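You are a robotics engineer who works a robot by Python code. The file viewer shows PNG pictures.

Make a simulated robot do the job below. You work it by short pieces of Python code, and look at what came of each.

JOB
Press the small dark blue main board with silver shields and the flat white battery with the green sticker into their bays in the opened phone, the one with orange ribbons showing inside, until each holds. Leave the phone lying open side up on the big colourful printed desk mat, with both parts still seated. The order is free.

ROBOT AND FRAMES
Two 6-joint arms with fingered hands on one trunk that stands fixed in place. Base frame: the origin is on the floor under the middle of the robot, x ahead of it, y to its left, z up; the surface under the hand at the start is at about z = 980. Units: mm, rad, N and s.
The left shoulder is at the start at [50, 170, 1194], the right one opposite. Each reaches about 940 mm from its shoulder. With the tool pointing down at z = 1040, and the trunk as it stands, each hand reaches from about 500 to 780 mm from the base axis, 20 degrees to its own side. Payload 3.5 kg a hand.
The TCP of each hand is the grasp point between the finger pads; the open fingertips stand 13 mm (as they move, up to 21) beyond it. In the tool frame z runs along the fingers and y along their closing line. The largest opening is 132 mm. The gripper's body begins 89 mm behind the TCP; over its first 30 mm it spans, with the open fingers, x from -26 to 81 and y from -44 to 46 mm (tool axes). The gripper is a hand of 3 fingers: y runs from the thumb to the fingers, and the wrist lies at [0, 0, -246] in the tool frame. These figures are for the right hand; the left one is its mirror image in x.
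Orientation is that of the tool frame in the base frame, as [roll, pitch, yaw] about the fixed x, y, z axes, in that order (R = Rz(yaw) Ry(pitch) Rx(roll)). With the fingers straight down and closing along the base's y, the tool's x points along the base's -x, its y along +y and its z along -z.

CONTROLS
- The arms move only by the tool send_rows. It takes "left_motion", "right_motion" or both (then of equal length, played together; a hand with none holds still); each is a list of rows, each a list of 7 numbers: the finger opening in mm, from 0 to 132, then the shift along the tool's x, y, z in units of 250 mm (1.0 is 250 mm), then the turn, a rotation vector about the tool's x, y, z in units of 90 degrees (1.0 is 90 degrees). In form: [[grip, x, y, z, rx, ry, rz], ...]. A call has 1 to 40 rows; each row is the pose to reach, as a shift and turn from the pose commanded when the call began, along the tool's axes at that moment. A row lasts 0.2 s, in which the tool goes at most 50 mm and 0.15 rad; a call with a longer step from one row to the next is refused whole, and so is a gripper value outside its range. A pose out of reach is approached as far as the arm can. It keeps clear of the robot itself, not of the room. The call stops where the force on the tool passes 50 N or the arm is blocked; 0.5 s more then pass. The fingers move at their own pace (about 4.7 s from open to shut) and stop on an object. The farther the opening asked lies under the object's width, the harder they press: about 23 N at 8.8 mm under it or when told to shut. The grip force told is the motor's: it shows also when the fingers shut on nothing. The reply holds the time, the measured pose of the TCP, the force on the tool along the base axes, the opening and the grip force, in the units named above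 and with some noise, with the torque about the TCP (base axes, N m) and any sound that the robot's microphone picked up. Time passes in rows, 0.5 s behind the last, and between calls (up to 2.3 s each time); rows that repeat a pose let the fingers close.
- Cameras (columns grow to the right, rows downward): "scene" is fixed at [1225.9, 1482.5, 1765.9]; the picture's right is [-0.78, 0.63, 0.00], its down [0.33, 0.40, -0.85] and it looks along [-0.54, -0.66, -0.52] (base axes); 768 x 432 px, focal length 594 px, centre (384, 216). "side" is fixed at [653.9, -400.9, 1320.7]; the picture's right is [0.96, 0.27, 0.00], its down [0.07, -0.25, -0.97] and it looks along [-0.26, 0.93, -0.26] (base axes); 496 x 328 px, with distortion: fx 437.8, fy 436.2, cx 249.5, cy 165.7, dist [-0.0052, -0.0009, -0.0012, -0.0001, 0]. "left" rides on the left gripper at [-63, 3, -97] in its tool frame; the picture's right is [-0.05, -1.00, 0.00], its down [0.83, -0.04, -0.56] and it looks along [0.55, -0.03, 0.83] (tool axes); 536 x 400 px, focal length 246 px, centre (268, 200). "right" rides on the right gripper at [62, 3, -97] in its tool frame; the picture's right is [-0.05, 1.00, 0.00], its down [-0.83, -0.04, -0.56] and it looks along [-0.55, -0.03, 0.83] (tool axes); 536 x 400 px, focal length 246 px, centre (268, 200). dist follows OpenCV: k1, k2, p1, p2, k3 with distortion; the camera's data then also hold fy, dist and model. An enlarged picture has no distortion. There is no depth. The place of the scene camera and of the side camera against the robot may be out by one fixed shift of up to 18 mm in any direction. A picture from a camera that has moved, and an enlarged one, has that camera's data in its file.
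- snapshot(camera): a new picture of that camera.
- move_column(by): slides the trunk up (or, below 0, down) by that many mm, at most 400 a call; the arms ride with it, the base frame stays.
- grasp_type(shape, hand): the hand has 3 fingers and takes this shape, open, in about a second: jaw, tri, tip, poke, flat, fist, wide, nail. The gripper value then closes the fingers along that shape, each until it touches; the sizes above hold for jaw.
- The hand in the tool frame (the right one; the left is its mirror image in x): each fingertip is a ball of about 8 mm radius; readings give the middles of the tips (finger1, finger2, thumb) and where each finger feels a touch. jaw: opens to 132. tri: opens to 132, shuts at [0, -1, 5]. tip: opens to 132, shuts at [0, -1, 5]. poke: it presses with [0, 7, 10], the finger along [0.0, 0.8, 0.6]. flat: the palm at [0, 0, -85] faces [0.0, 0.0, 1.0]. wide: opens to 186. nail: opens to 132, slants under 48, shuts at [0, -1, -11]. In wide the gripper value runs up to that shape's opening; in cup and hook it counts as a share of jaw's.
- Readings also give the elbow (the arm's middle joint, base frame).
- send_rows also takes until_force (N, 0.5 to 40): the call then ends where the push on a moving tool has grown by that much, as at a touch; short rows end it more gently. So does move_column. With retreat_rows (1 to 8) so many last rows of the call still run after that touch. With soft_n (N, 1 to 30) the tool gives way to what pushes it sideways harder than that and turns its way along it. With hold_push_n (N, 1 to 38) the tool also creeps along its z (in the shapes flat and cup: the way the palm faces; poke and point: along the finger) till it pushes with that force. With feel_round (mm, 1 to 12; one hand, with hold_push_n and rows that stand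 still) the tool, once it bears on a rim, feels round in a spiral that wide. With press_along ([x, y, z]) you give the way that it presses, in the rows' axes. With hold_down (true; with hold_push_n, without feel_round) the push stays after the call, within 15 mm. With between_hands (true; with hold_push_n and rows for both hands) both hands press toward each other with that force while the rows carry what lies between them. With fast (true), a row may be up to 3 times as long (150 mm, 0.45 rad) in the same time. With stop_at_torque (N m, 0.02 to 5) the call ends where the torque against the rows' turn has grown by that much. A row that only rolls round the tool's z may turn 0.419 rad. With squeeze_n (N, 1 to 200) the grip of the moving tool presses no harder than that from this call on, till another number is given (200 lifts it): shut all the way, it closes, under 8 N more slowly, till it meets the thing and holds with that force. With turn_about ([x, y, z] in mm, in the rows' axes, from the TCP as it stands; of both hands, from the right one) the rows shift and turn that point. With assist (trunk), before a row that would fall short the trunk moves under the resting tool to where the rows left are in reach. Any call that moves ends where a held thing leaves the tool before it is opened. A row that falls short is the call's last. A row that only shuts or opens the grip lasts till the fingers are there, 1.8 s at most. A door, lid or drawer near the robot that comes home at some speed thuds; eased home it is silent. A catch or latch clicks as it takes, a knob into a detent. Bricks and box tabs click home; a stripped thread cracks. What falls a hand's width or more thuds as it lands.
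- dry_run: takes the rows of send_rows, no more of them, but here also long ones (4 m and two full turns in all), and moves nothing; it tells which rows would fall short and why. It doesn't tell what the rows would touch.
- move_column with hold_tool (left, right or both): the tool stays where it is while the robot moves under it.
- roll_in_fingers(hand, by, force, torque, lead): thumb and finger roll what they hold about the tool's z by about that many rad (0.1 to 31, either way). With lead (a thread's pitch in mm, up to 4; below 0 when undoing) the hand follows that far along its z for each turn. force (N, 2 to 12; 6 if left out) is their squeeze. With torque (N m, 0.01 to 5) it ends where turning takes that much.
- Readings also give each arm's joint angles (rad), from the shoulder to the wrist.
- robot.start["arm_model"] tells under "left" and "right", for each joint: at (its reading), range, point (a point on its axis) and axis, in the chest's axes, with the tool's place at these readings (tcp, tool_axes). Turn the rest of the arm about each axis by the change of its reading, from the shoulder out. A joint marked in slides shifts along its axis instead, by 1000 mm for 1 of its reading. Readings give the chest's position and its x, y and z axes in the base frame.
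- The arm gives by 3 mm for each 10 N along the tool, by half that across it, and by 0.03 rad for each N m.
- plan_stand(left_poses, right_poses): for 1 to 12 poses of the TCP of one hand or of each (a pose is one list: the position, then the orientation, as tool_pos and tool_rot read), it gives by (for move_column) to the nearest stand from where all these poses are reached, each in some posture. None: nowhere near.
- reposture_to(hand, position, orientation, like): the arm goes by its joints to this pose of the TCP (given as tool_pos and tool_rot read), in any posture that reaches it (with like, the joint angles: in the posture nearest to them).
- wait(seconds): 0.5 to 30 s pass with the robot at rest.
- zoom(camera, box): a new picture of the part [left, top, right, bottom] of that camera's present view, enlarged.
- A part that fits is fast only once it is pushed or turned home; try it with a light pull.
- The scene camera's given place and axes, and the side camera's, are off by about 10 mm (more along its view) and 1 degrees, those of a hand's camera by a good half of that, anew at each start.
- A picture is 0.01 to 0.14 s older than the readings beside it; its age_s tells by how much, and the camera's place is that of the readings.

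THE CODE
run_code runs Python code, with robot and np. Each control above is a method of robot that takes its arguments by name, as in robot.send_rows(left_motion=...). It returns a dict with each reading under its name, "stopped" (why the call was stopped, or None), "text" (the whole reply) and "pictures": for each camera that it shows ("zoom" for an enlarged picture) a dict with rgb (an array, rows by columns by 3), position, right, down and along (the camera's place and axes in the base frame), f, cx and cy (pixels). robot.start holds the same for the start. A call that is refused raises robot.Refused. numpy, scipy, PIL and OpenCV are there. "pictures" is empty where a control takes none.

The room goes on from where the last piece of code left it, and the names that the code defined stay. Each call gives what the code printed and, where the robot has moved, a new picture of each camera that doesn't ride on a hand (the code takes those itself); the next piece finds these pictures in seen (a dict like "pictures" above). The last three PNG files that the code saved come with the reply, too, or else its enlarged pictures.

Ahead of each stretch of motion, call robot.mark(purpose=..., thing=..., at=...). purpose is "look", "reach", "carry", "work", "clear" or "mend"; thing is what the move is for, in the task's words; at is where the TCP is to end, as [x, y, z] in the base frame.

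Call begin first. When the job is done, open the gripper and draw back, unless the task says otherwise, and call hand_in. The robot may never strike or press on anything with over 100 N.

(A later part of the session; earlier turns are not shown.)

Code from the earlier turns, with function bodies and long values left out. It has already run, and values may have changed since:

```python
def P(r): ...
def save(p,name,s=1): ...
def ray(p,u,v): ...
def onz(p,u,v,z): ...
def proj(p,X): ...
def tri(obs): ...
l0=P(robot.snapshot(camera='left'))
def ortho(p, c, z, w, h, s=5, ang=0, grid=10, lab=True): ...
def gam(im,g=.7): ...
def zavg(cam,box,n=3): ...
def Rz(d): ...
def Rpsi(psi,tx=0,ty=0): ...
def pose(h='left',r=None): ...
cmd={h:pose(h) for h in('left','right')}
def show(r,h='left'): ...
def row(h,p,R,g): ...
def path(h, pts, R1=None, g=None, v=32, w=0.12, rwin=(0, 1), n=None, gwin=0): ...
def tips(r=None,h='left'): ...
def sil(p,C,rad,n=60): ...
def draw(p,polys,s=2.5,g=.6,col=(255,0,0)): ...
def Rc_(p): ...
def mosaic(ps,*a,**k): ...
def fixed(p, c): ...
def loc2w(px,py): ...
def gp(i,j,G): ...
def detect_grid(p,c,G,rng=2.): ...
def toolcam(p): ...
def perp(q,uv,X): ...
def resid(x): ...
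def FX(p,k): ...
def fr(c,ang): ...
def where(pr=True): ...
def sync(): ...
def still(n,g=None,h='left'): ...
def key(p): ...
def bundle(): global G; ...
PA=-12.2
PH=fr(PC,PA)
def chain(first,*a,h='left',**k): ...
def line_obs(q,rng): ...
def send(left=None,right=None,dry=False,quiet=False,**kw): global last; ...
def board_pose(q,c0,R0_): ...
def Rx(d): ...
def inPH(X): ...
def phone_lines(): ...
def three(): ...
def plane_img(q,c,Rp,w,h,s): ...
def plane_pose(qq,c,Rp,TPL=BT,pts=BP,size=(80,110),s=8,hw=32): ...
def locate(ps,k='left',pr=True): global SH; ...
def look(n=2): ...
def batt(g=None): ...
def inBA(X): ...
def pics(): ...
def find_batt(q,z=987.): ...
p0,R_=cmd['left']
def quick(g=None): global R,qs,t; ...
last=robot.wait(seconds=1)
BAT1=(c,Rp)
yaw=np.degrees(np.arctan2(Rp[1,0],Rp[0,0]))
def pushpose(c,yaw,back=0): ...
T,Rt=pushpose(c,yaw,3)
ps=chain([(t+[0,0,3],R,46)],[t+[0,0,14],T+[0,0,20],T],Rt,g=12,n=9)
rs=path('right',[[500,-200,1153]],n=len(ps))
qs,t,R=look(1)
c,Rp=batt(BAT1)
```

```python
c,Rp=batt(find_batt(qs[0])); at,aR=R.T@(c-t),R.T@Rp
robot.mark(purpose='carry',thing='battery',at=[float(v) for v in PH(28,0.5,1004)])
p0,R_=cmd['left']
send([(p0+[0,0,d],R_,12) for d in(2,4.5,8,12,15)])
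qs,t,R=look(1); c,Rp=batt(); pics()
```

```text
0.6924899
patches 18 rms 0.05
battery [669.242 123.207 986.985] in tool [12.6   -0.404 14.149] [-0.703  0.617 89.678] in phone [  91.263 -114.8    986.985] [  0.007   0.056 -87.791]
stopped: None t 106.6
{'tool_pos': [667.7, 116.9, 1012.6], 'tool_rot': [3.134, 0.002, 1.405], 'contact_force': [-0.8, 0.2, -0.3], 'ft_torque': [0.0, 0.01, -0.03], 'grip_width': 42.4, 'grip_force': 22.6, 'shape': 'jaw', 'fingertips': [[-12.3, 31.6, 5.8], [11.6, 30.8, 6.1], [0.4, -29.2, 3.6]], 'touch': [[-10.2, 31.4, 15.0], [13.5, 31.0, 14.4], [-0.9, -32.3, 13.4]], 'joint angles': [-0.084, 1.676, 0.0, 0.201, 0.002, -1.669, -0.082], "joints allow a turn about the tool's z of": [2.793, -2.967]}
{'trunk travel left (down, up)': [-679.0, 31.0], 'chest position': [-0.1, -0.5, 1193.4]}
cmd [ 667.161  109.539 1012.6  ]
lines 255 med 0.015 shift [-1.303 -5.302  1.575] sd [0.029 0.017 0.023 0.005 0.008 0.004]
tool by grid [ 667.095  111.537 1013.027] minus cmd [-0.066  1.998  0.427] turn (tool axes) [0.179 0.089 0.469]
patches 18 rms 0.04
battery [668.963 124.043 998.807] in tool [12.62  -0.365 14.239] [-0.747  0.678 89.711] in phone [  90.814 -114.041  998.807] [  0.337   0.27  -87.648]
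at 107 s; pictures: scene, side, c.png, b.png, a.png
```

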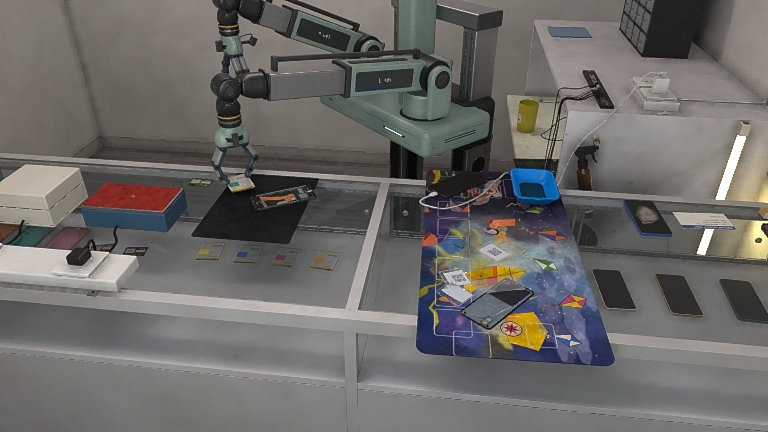

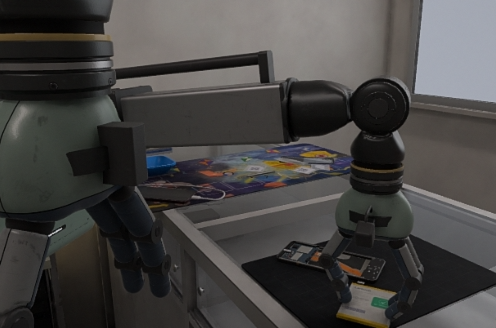

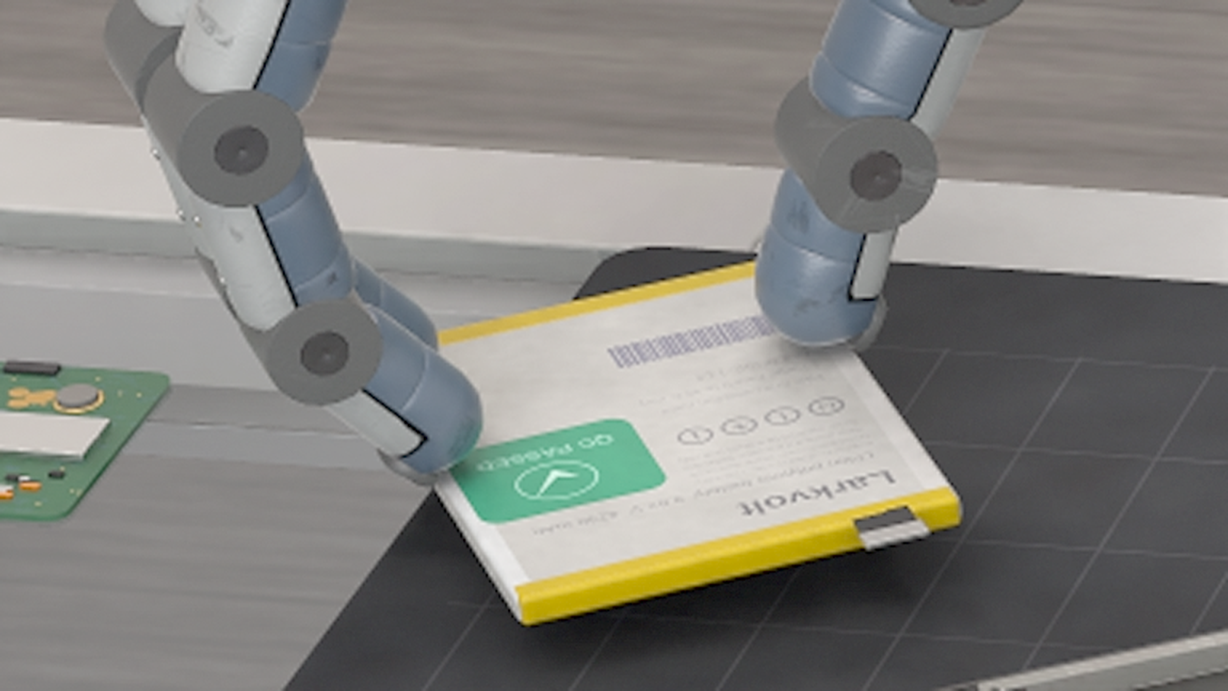

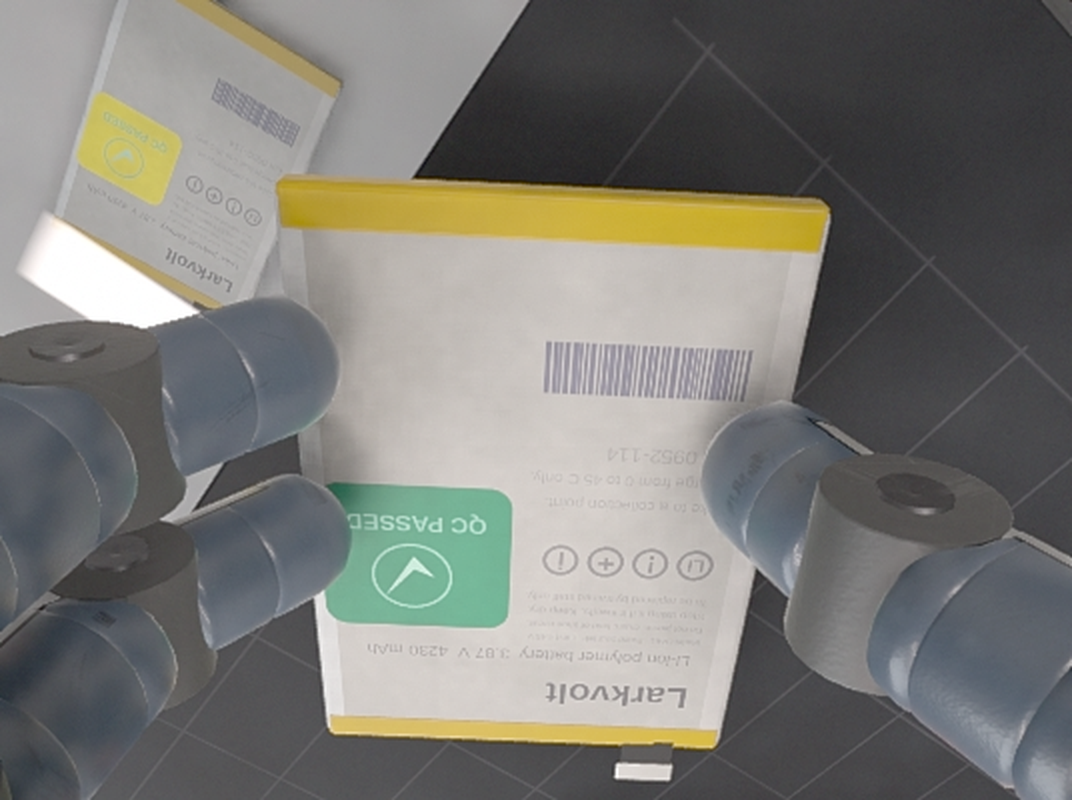

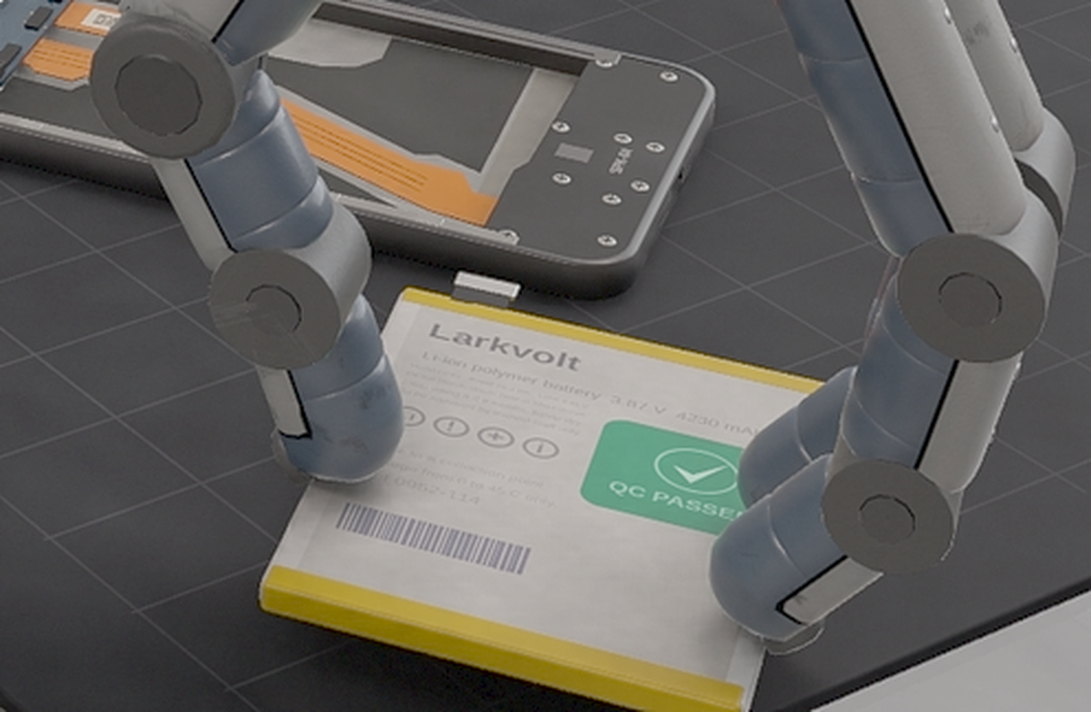

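```python
at,aR=R.T@(c-t),R.T@Rp; cmd['left']=(t,R)
Rt=Rz(PA+90)@aR.T; T=PH(15.6,0.1,997)-Rt@at+[0.5,-2,0]
send(path('left',[(t+T)/2+[0,0,9],T],Rt,w=.14))
SH=np.array([-1.5,-3,0])
qs,t,R=look(2); c,Rp=batt()
def three():
    f1=FX(zavg('side',[275,225,390,301]),'side'); f3=FX(zavg('scene',[246,178,320,218]),'scene')
    for n,q,s in(('a',qs[0],2.2),('b',f1,2.4),('c',f3,1.7)):
        save(draw(q,[proj(q,L) for L in phone_lines()],s),n+'.png')
three()
```

```text
stopped: None t 110.4
{'tool_pos': [633.6, 252.3, 1009.8], 'tool_rot': [3.13, -0.003, 2.94], 'contact_force': [-0.5, 0.2, -0.6], 'ft_torque': [0.0, 0.01, -0.01], 'grip_width': 42.4, 'grip_force': 22.6, 'shape': 'jaw', 'fingertips': [[-12.3, 31.6, 5.8], [11.6, 30.8, 6.1], [0.4, -29.2, 3.6]], 'touch': [[-10.2, 31.3, 14.6], [12.8, 31.2, 14.5], [-2.2, -32.1, 13.9]], 'joint angles': [0.136, 1.679, 0.0, 0.171, -0.012, -1.676, 1.23], "joints allow a turn about the tool's z of": [4.189, -1.745]}
{'trunk travel left (down, up)': [-679.0, 31.0], 'chest position': [-0.2, -0.3, 1193.4]}
cmd [ 632.455  247.03  1011.234]
lines 120 med 0.009 shift [-1.56  -3.052  0.803] sd [0.05  0.04  0.023 0.017 0.016 0.007]
tool by grid [ 631.861  249.73  1011.018] minus cmd [-0.594  2.7   -0.216] turn (tool axes) [ 0.095  0.297 -0.241]
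patches 19 rms 0.1
battery [619.335 252.153 996.739] in tool [12.674 -0.364 14.35 ] [-0.718  0.779 89.699] in phone [ 15.234   0.688 996.739] [0.375 0.144 0.234]
at 110 s; pictures: scene, side, a.png, b.png, c.png
```

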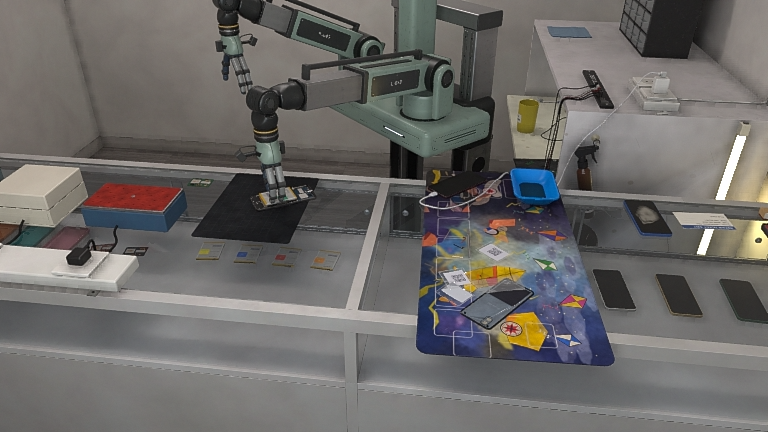

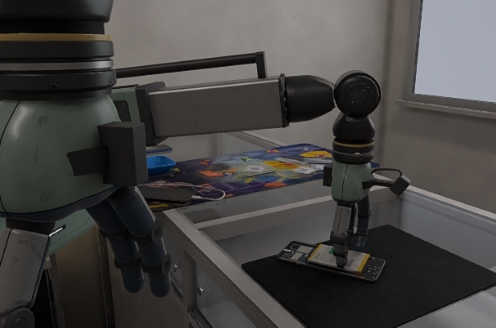

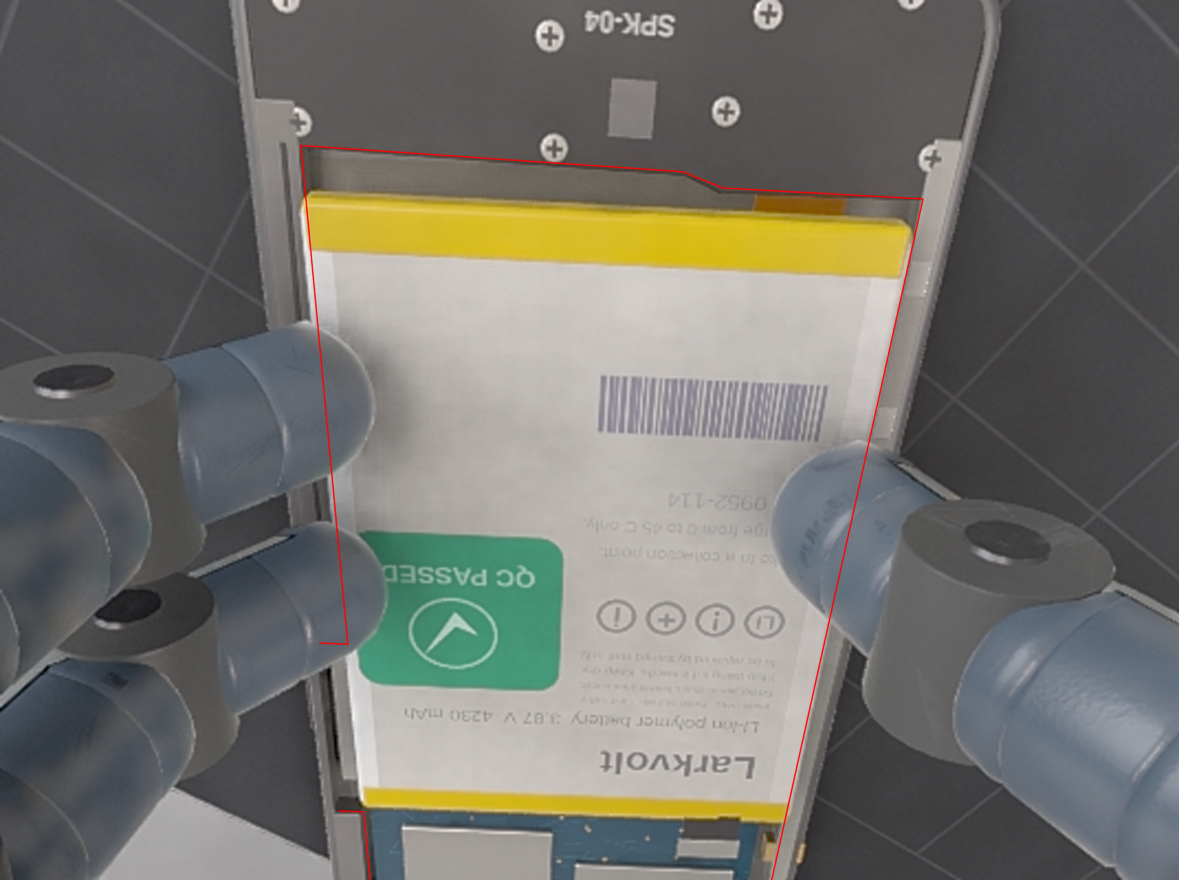

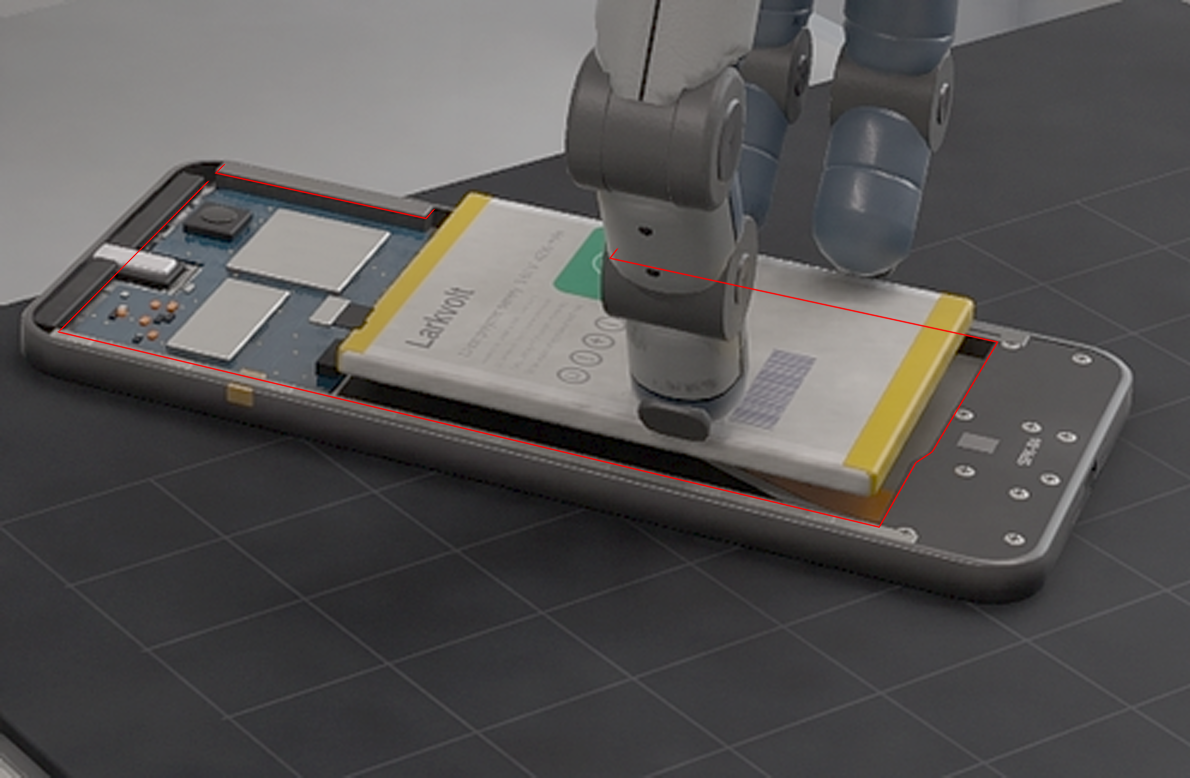

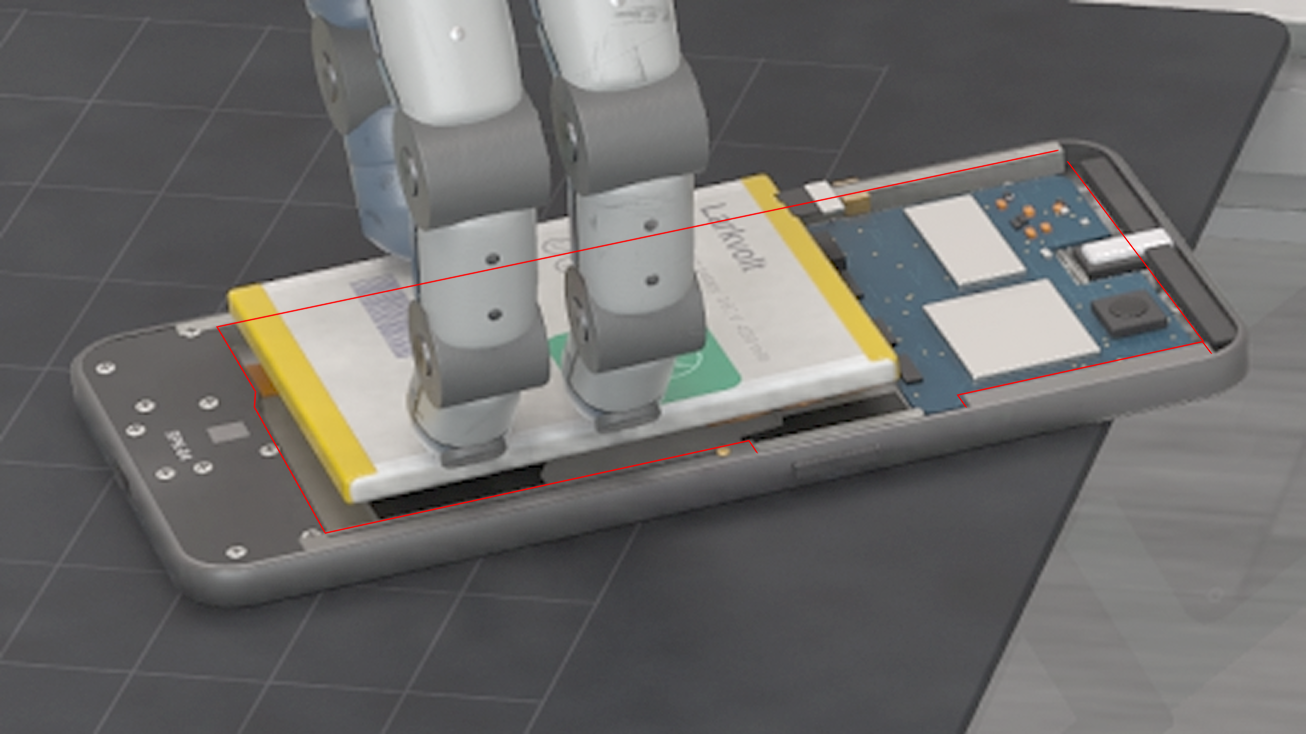

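```python
at,aR=R.T@(c-t),R.T@Rp; cmd['left']=(t,R)
d=Rz(PA)@np.array([.2,-.55,0])
send([(t+d-[0,0,z],R,12) for z in(1,2.5,4,5.2,6,6.6,7.2,7.8)],until_force=2.5)
qs,t,R=look(2); c,Rp=batt(); three()
```

```text
stopped: None t 112.3
{'tool_pos': [633.6, 252.0, 1004.1], 'tool_rot': [3.128, 0.0, 2.938], 'contact_force': [1.4, 1.2, 1.4], 'ft_torque': [0.01, -0.06, -0.01], 'grip_width': 42.7, 'grip_force': 22.8, 'shape': 'jaw', 'fingertips': [[-12.3, 31.6, 5.8], [11.6, 30.8, 6.1], [0.4, -29.2, 3.6]], 'touch': [[-10.3, 30.8, 15.7], [13.2, 31.7, 14.4], [-2.6, -32.1, 14.3]], 'joint angles': [0.133, 1.667, 0.0, 0.171, -0.014, -1.663, 1.232], "joints allow a turn about the tool's z of": [4.189, -1.745]}
{'trunk travel left (down, up)': [-679.0, 31.0], 'chest position': [-0.2, -0.3, 1193.4], 'heard': 'snap'}
cmd [ 631.94   249.15  1003.218]
lines 99 med 0.01 shift [-0.36  -2.709  1.193] sd [0.054 0.039 0.022 0.017 0.017 0.008]
tool by grid [ 632.069  248.572 1004.339] minus cmd [ 0.128 -0.578  1.121] turn (tool axes) [-0.06  -0.053  0.033]
patches 19 rms 0.08
battery [619.572 251.085 990.035] in tool [12.676 -0.292 14.364] [-0.81   0.72  89.697] in phone [ 15.691  -0.306 990.035] [0.226 0.104 0.197]
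at 112 s; pictures: scene, side, a.png, b.png, c.png
```

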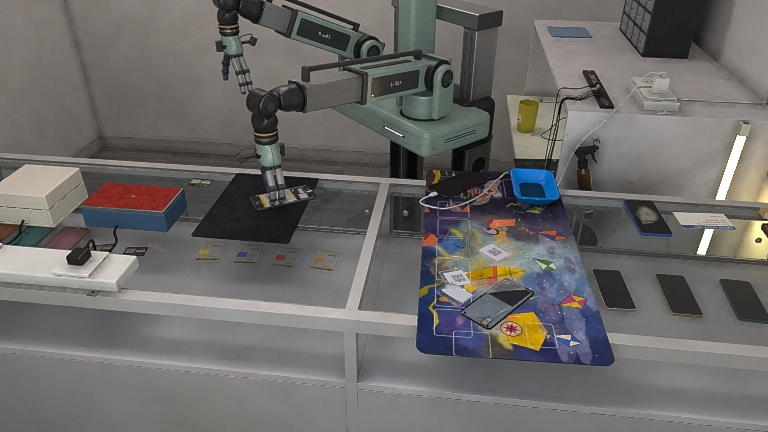

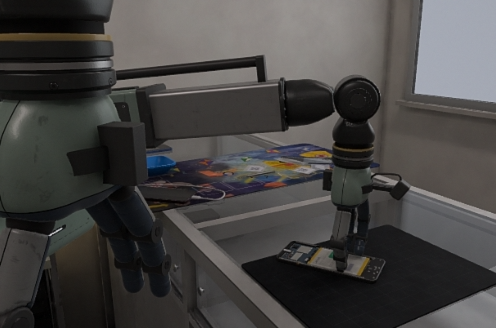

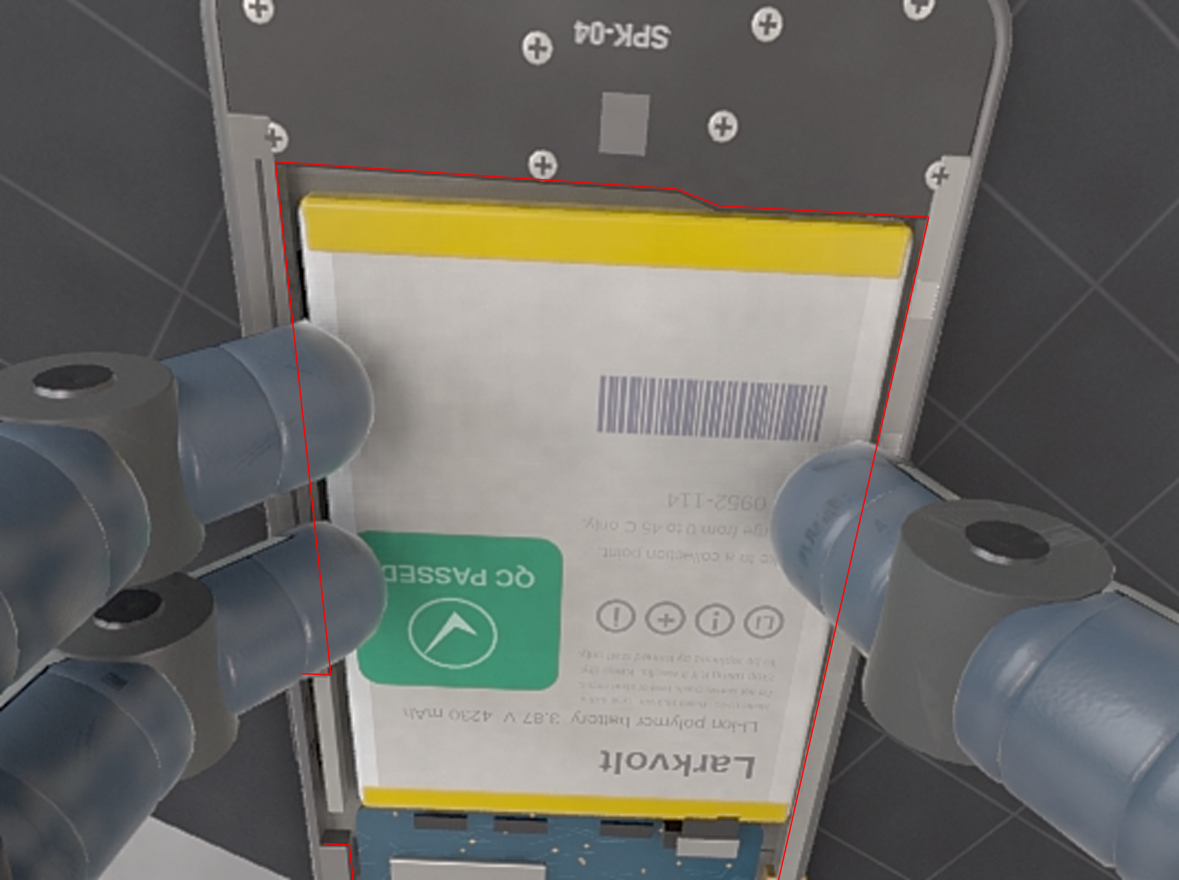

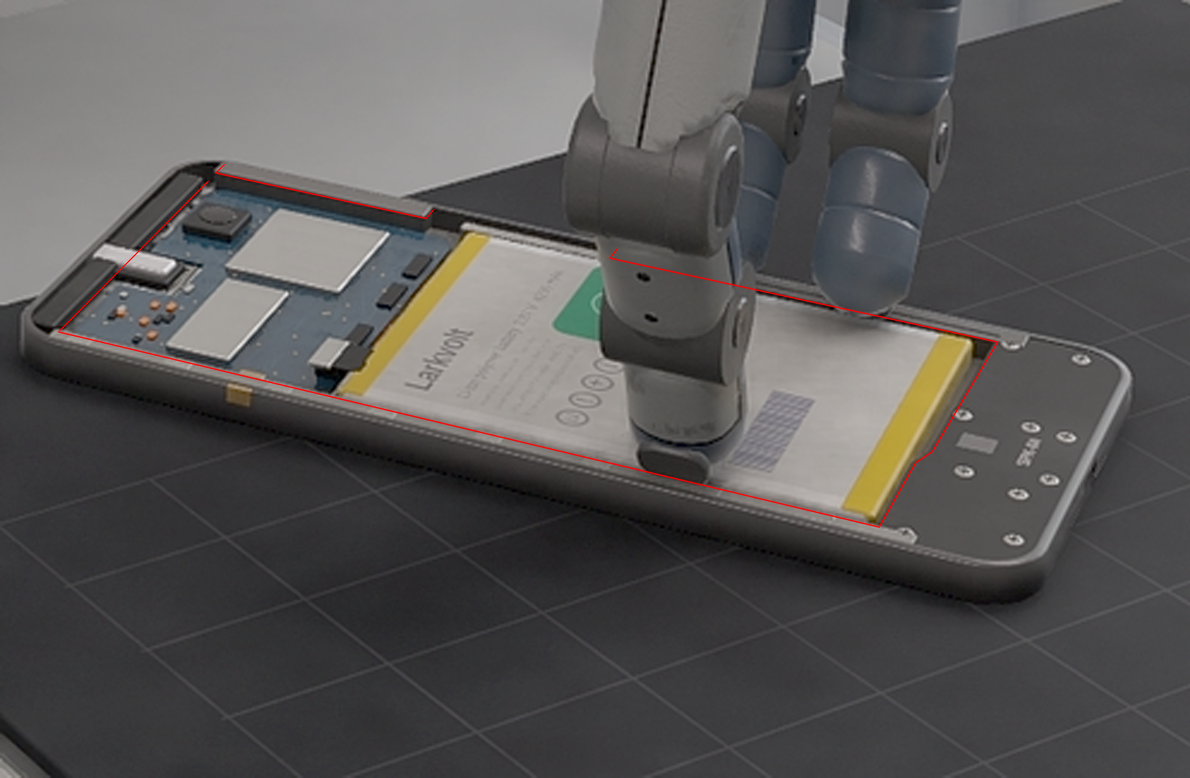

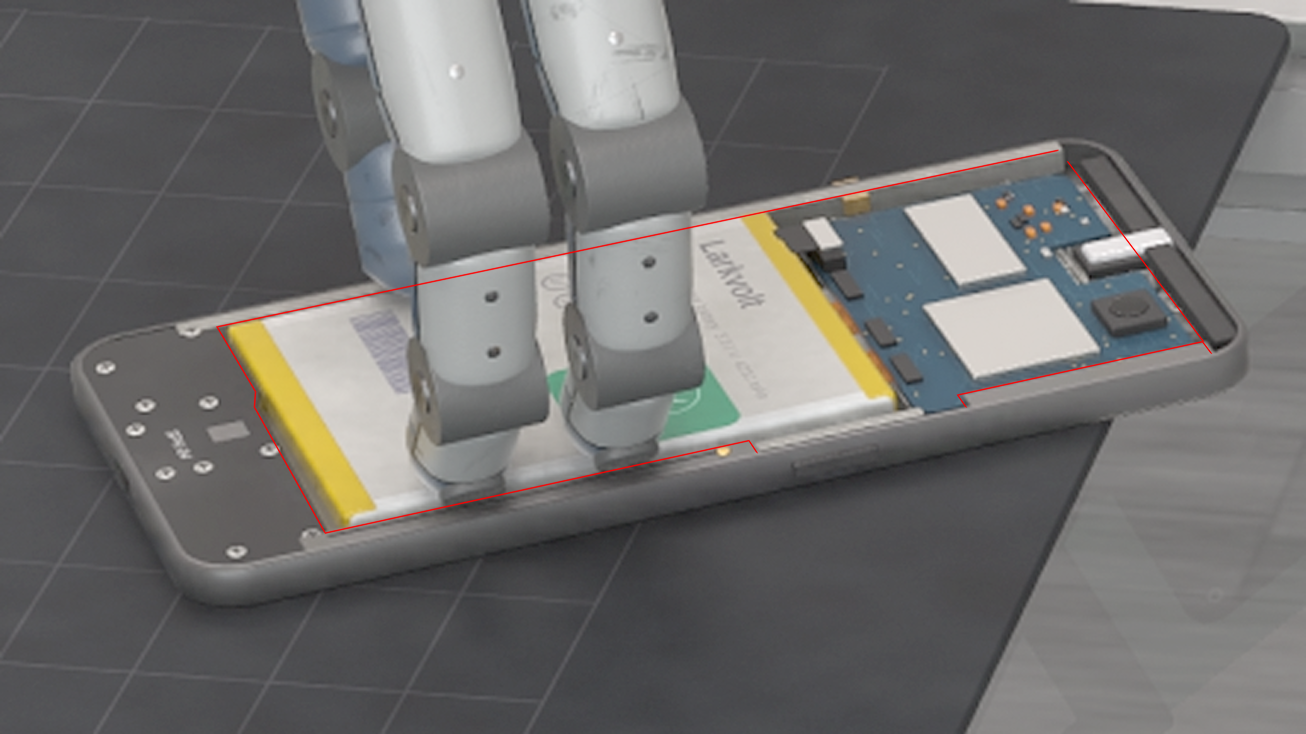

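```python
at,aR=R.T@(c-t),R.T@Rp
robot.mark(purpose='work',thing='battery',at=[float(v) for v in t])
p0,R_=cmd['left']
send([(p0-[0,0,z],R_,12) for z in(1.2,2.5,3.8,5,5)],until_force=14)
qs,t,R=look(1); c,Rp=batt()
send([(p0+[0,0,z],R_,12) for z in(-2.5,0,1.5,3,4,4,4)])
qs,t,R=look(2); c,Rp=batt(); three()
```

```text
stopped: None t 113.5
{'tool_pos': [633.5, 251.7, 1003.9], 'tool_rot': [3.126, 0.002, 2.938], 'contact_force': [0.5, 2.0, 12.0], 'ft_torque': [0.05, -0.02, 0.01], 'grip_width': 42.9, 'grip_force': 22.9, 'shape': 'jaw', 'fingertips': [[-12.3, 31.6, 5.8], [12.4, 31.1, 5.0], [0.4, -29.2, 3.6]], 'touch': [[-11.2, 30.7, 15.0], [12.6, 30.6, 13.6], [-2.2, -31.8, 14.4]], 'joint angles': [0.133, 1.667, 0.0, 0.171, -0.016, -1.66, 1.232], "joints allow a turn about the tool's z of": [4.189, -1.745]}
{'trunk travel left (down, up)': [-679.0, 31.0], 'chest position': [-1.2, -0.5, 1193.2]}
cmd [631.94  249.15  998.218]
lines 101 med 0.009 shift [-0.805 -1.728  0.508] sd [0.053 0.04  0.022 0.018 0.017 0.008]
tool by grid [ 631.893  248.292 1004.146] minus cmd [-0.048 -0.857  5.928] turn (tool axes) [-0.224 -0.239  0.055]
patches 19 rms 0.1
battery [619.471 250.975 989.97 ] in tool [12.683 -0.154 14.197] [-0.883  0.884 89.698] in phone [ 15.616  -0.435 989.97 ] [0.099 0.09  0.174]
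stopped: None t 115.0
{'tool_pos': [634.0, 252.1, 1007.6], 'tool_rot': [3.13, -0.003, 2.94], 'contact_force': [-0.2, -0.8, -1.4], 'mean force': [-0.06, 0.03, -1.42], 'ft_torque': [0.01, -0.05, -0.01], 'grip_width': 42.9, 'grip_force': 23.0, 'shape': 'jaw', 'fingertips': [[-12.3, 31.6, 5.8], [11.9, 30.9, 5.9], [0.4, -29.2, 3.6]], 'touch': [[-11.1, 30.1, 15.0], [13.1, 31.1, 13.2], [-2.4, -32.2, 13.8]], 'joint angles': [0.133, 1.672, 0.0, 0.171, -0.012, -1.67, 1.232], "joints allow a turn about the tool's z of": [4.189, -1.745]}
{'trunk travel left (down, up)': [-679.0, 31.0], 'chest position': [0.2, 0.1, 1194.3]}
cmd [ 631.94   249.15  1007.218]
lines 108 med 0.009 shift [ 0.048 -2.192  0.009] sd [0.053 0.039 0.022 0.017 0.017 0.008]
tool by grid [ 632.05   248.122 1007.671] minus cmd [ 0.11  -1.028  0.453] turn (tool axes) [-0.013 -0.046  0.046]
patches 19 rms 0.08
battery [619.535 250.62  993.409] in tool [12.689 -0.302 14.323] [-0.953  0.798 89.701] in phone [ 15.753  -0.769 993.409] [0.191 0.291 0.19 ]
at 115 s; pictures: scene, side, a.png, b.png, c.png
```

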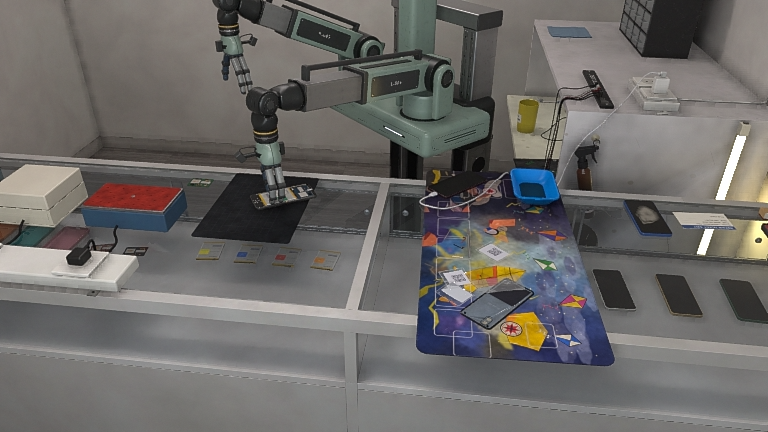

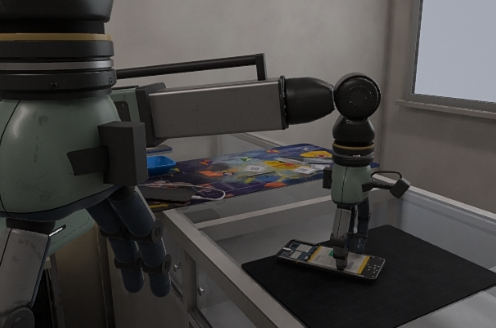

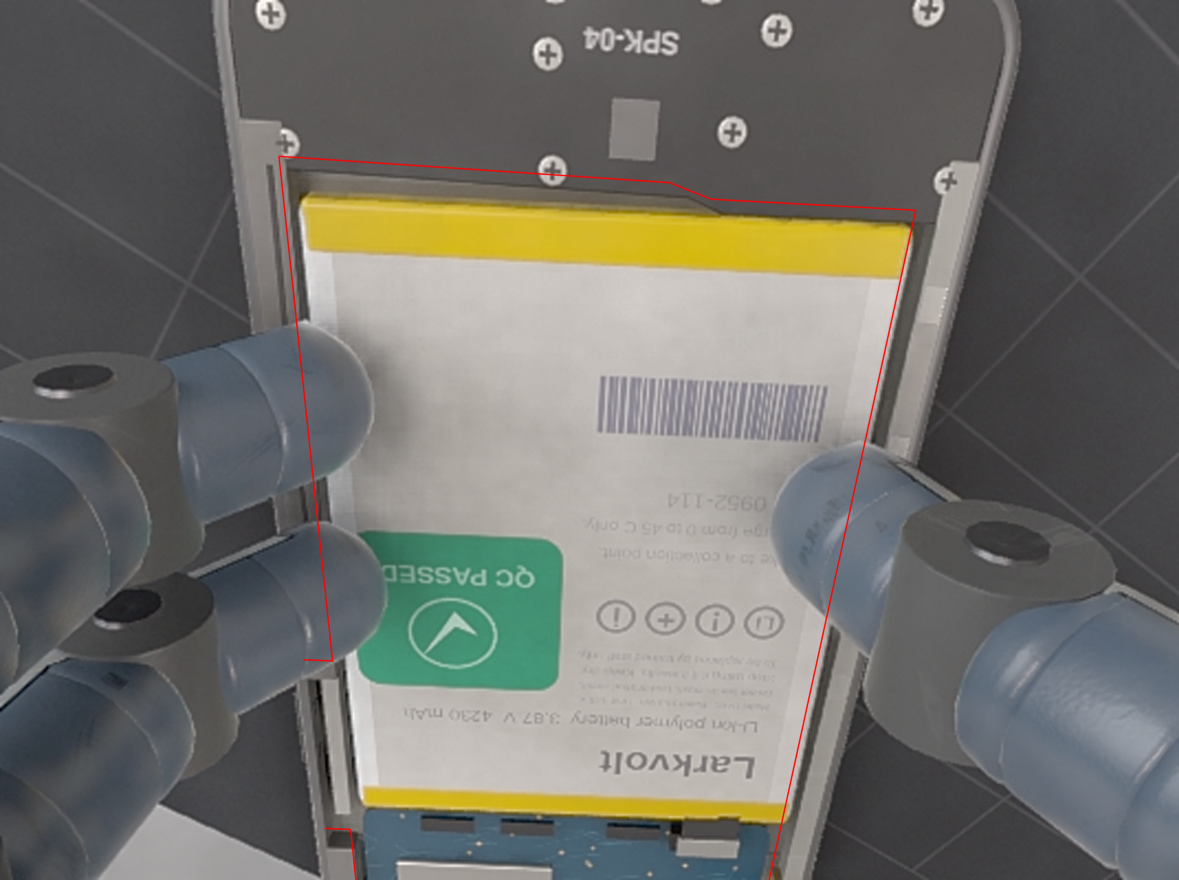

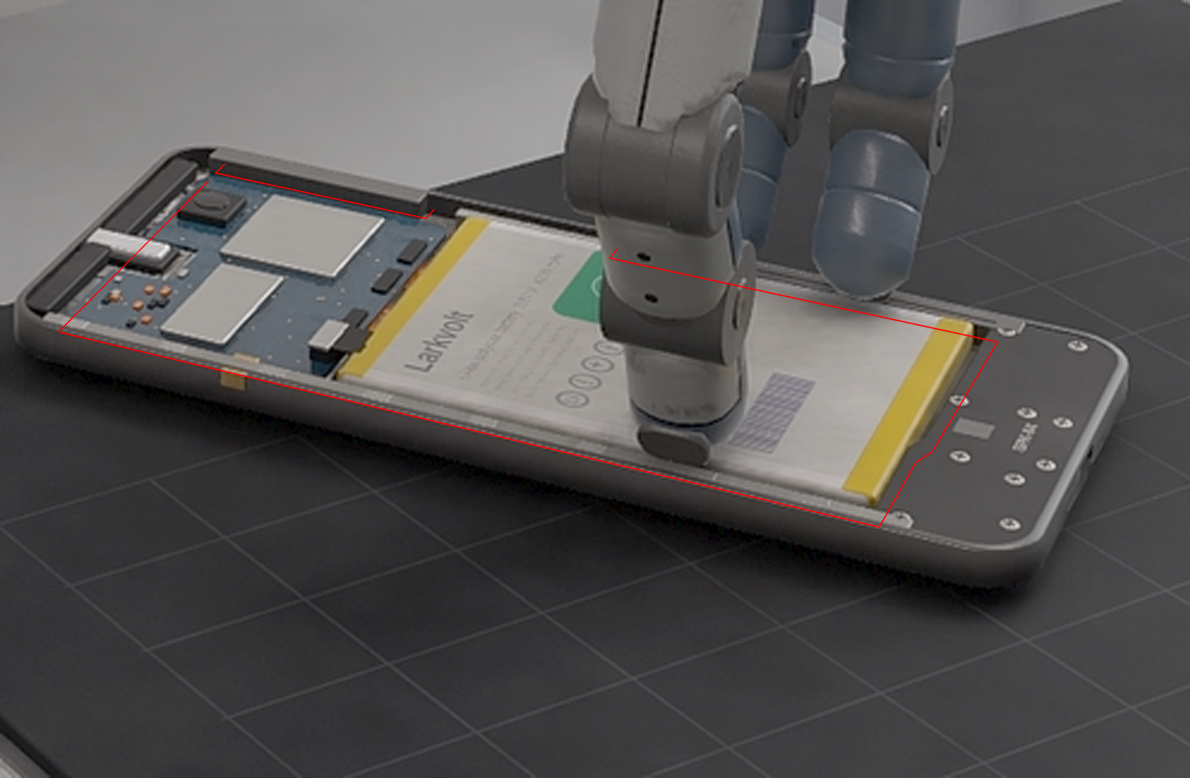

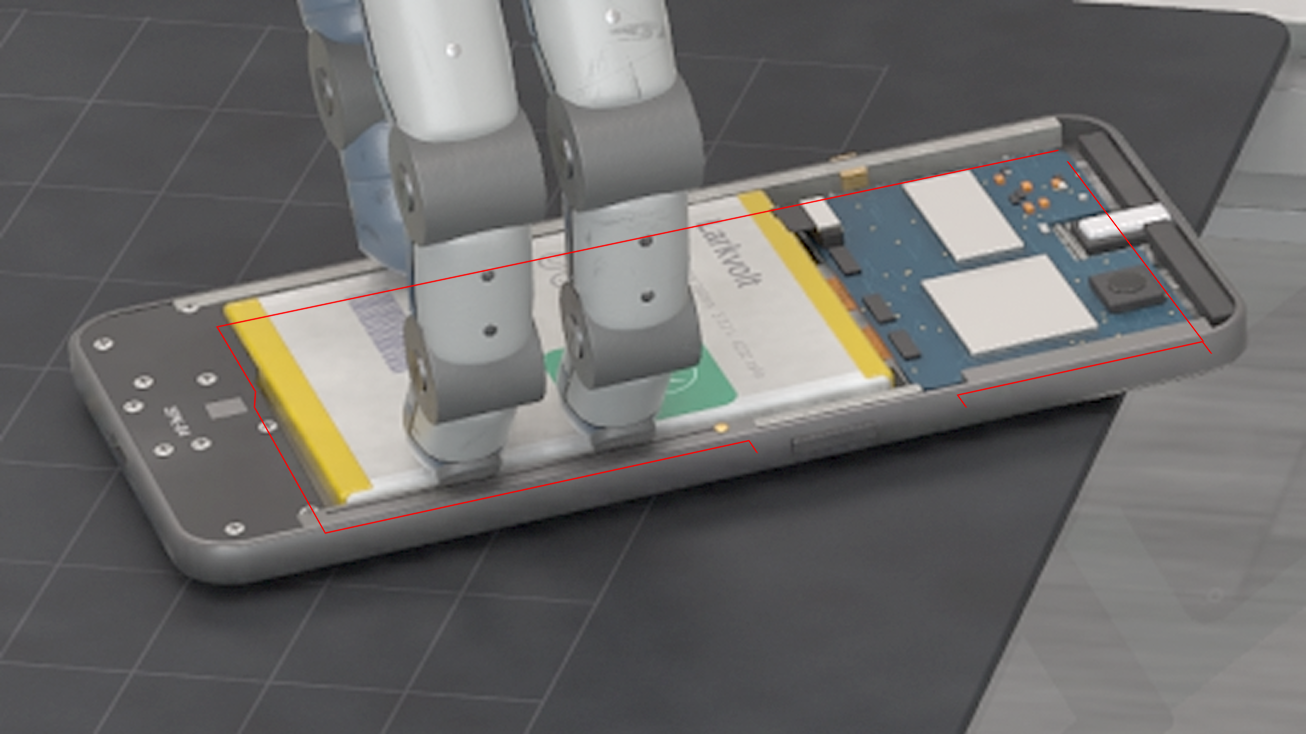

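```python
at,aR=R.T@(c-t),R.T@Rp
def depth():
    a,A=R.T@(c-t),R.T@Rp; n=A[:,2]
    return np.array([a[2]-((x-a[0])*n[0]+(y-a[1])*n[1])/n[2] for x,y in((-11,31),(12.5,31),(-1,-32))])
D1=depth(); print(D1)
m=FX(zavg('scene',[300,150,640,375]),'scene')
save(gam(ortho(m,(480,620),982.5,700,760,1.5,grid=50),.8),'a.png')
save(gam(ortho(FX(l0,'left'),(480,620),982.5,700,760,1.0,grid=50),.8),'b.png')
m2=zavg('scene',[415,200,585,296]); save(m2,'c.png',1.8)
```

```text
[14.892 14.932 13.682]
at 115 s; pictures: a.png, b.png, c.png
```

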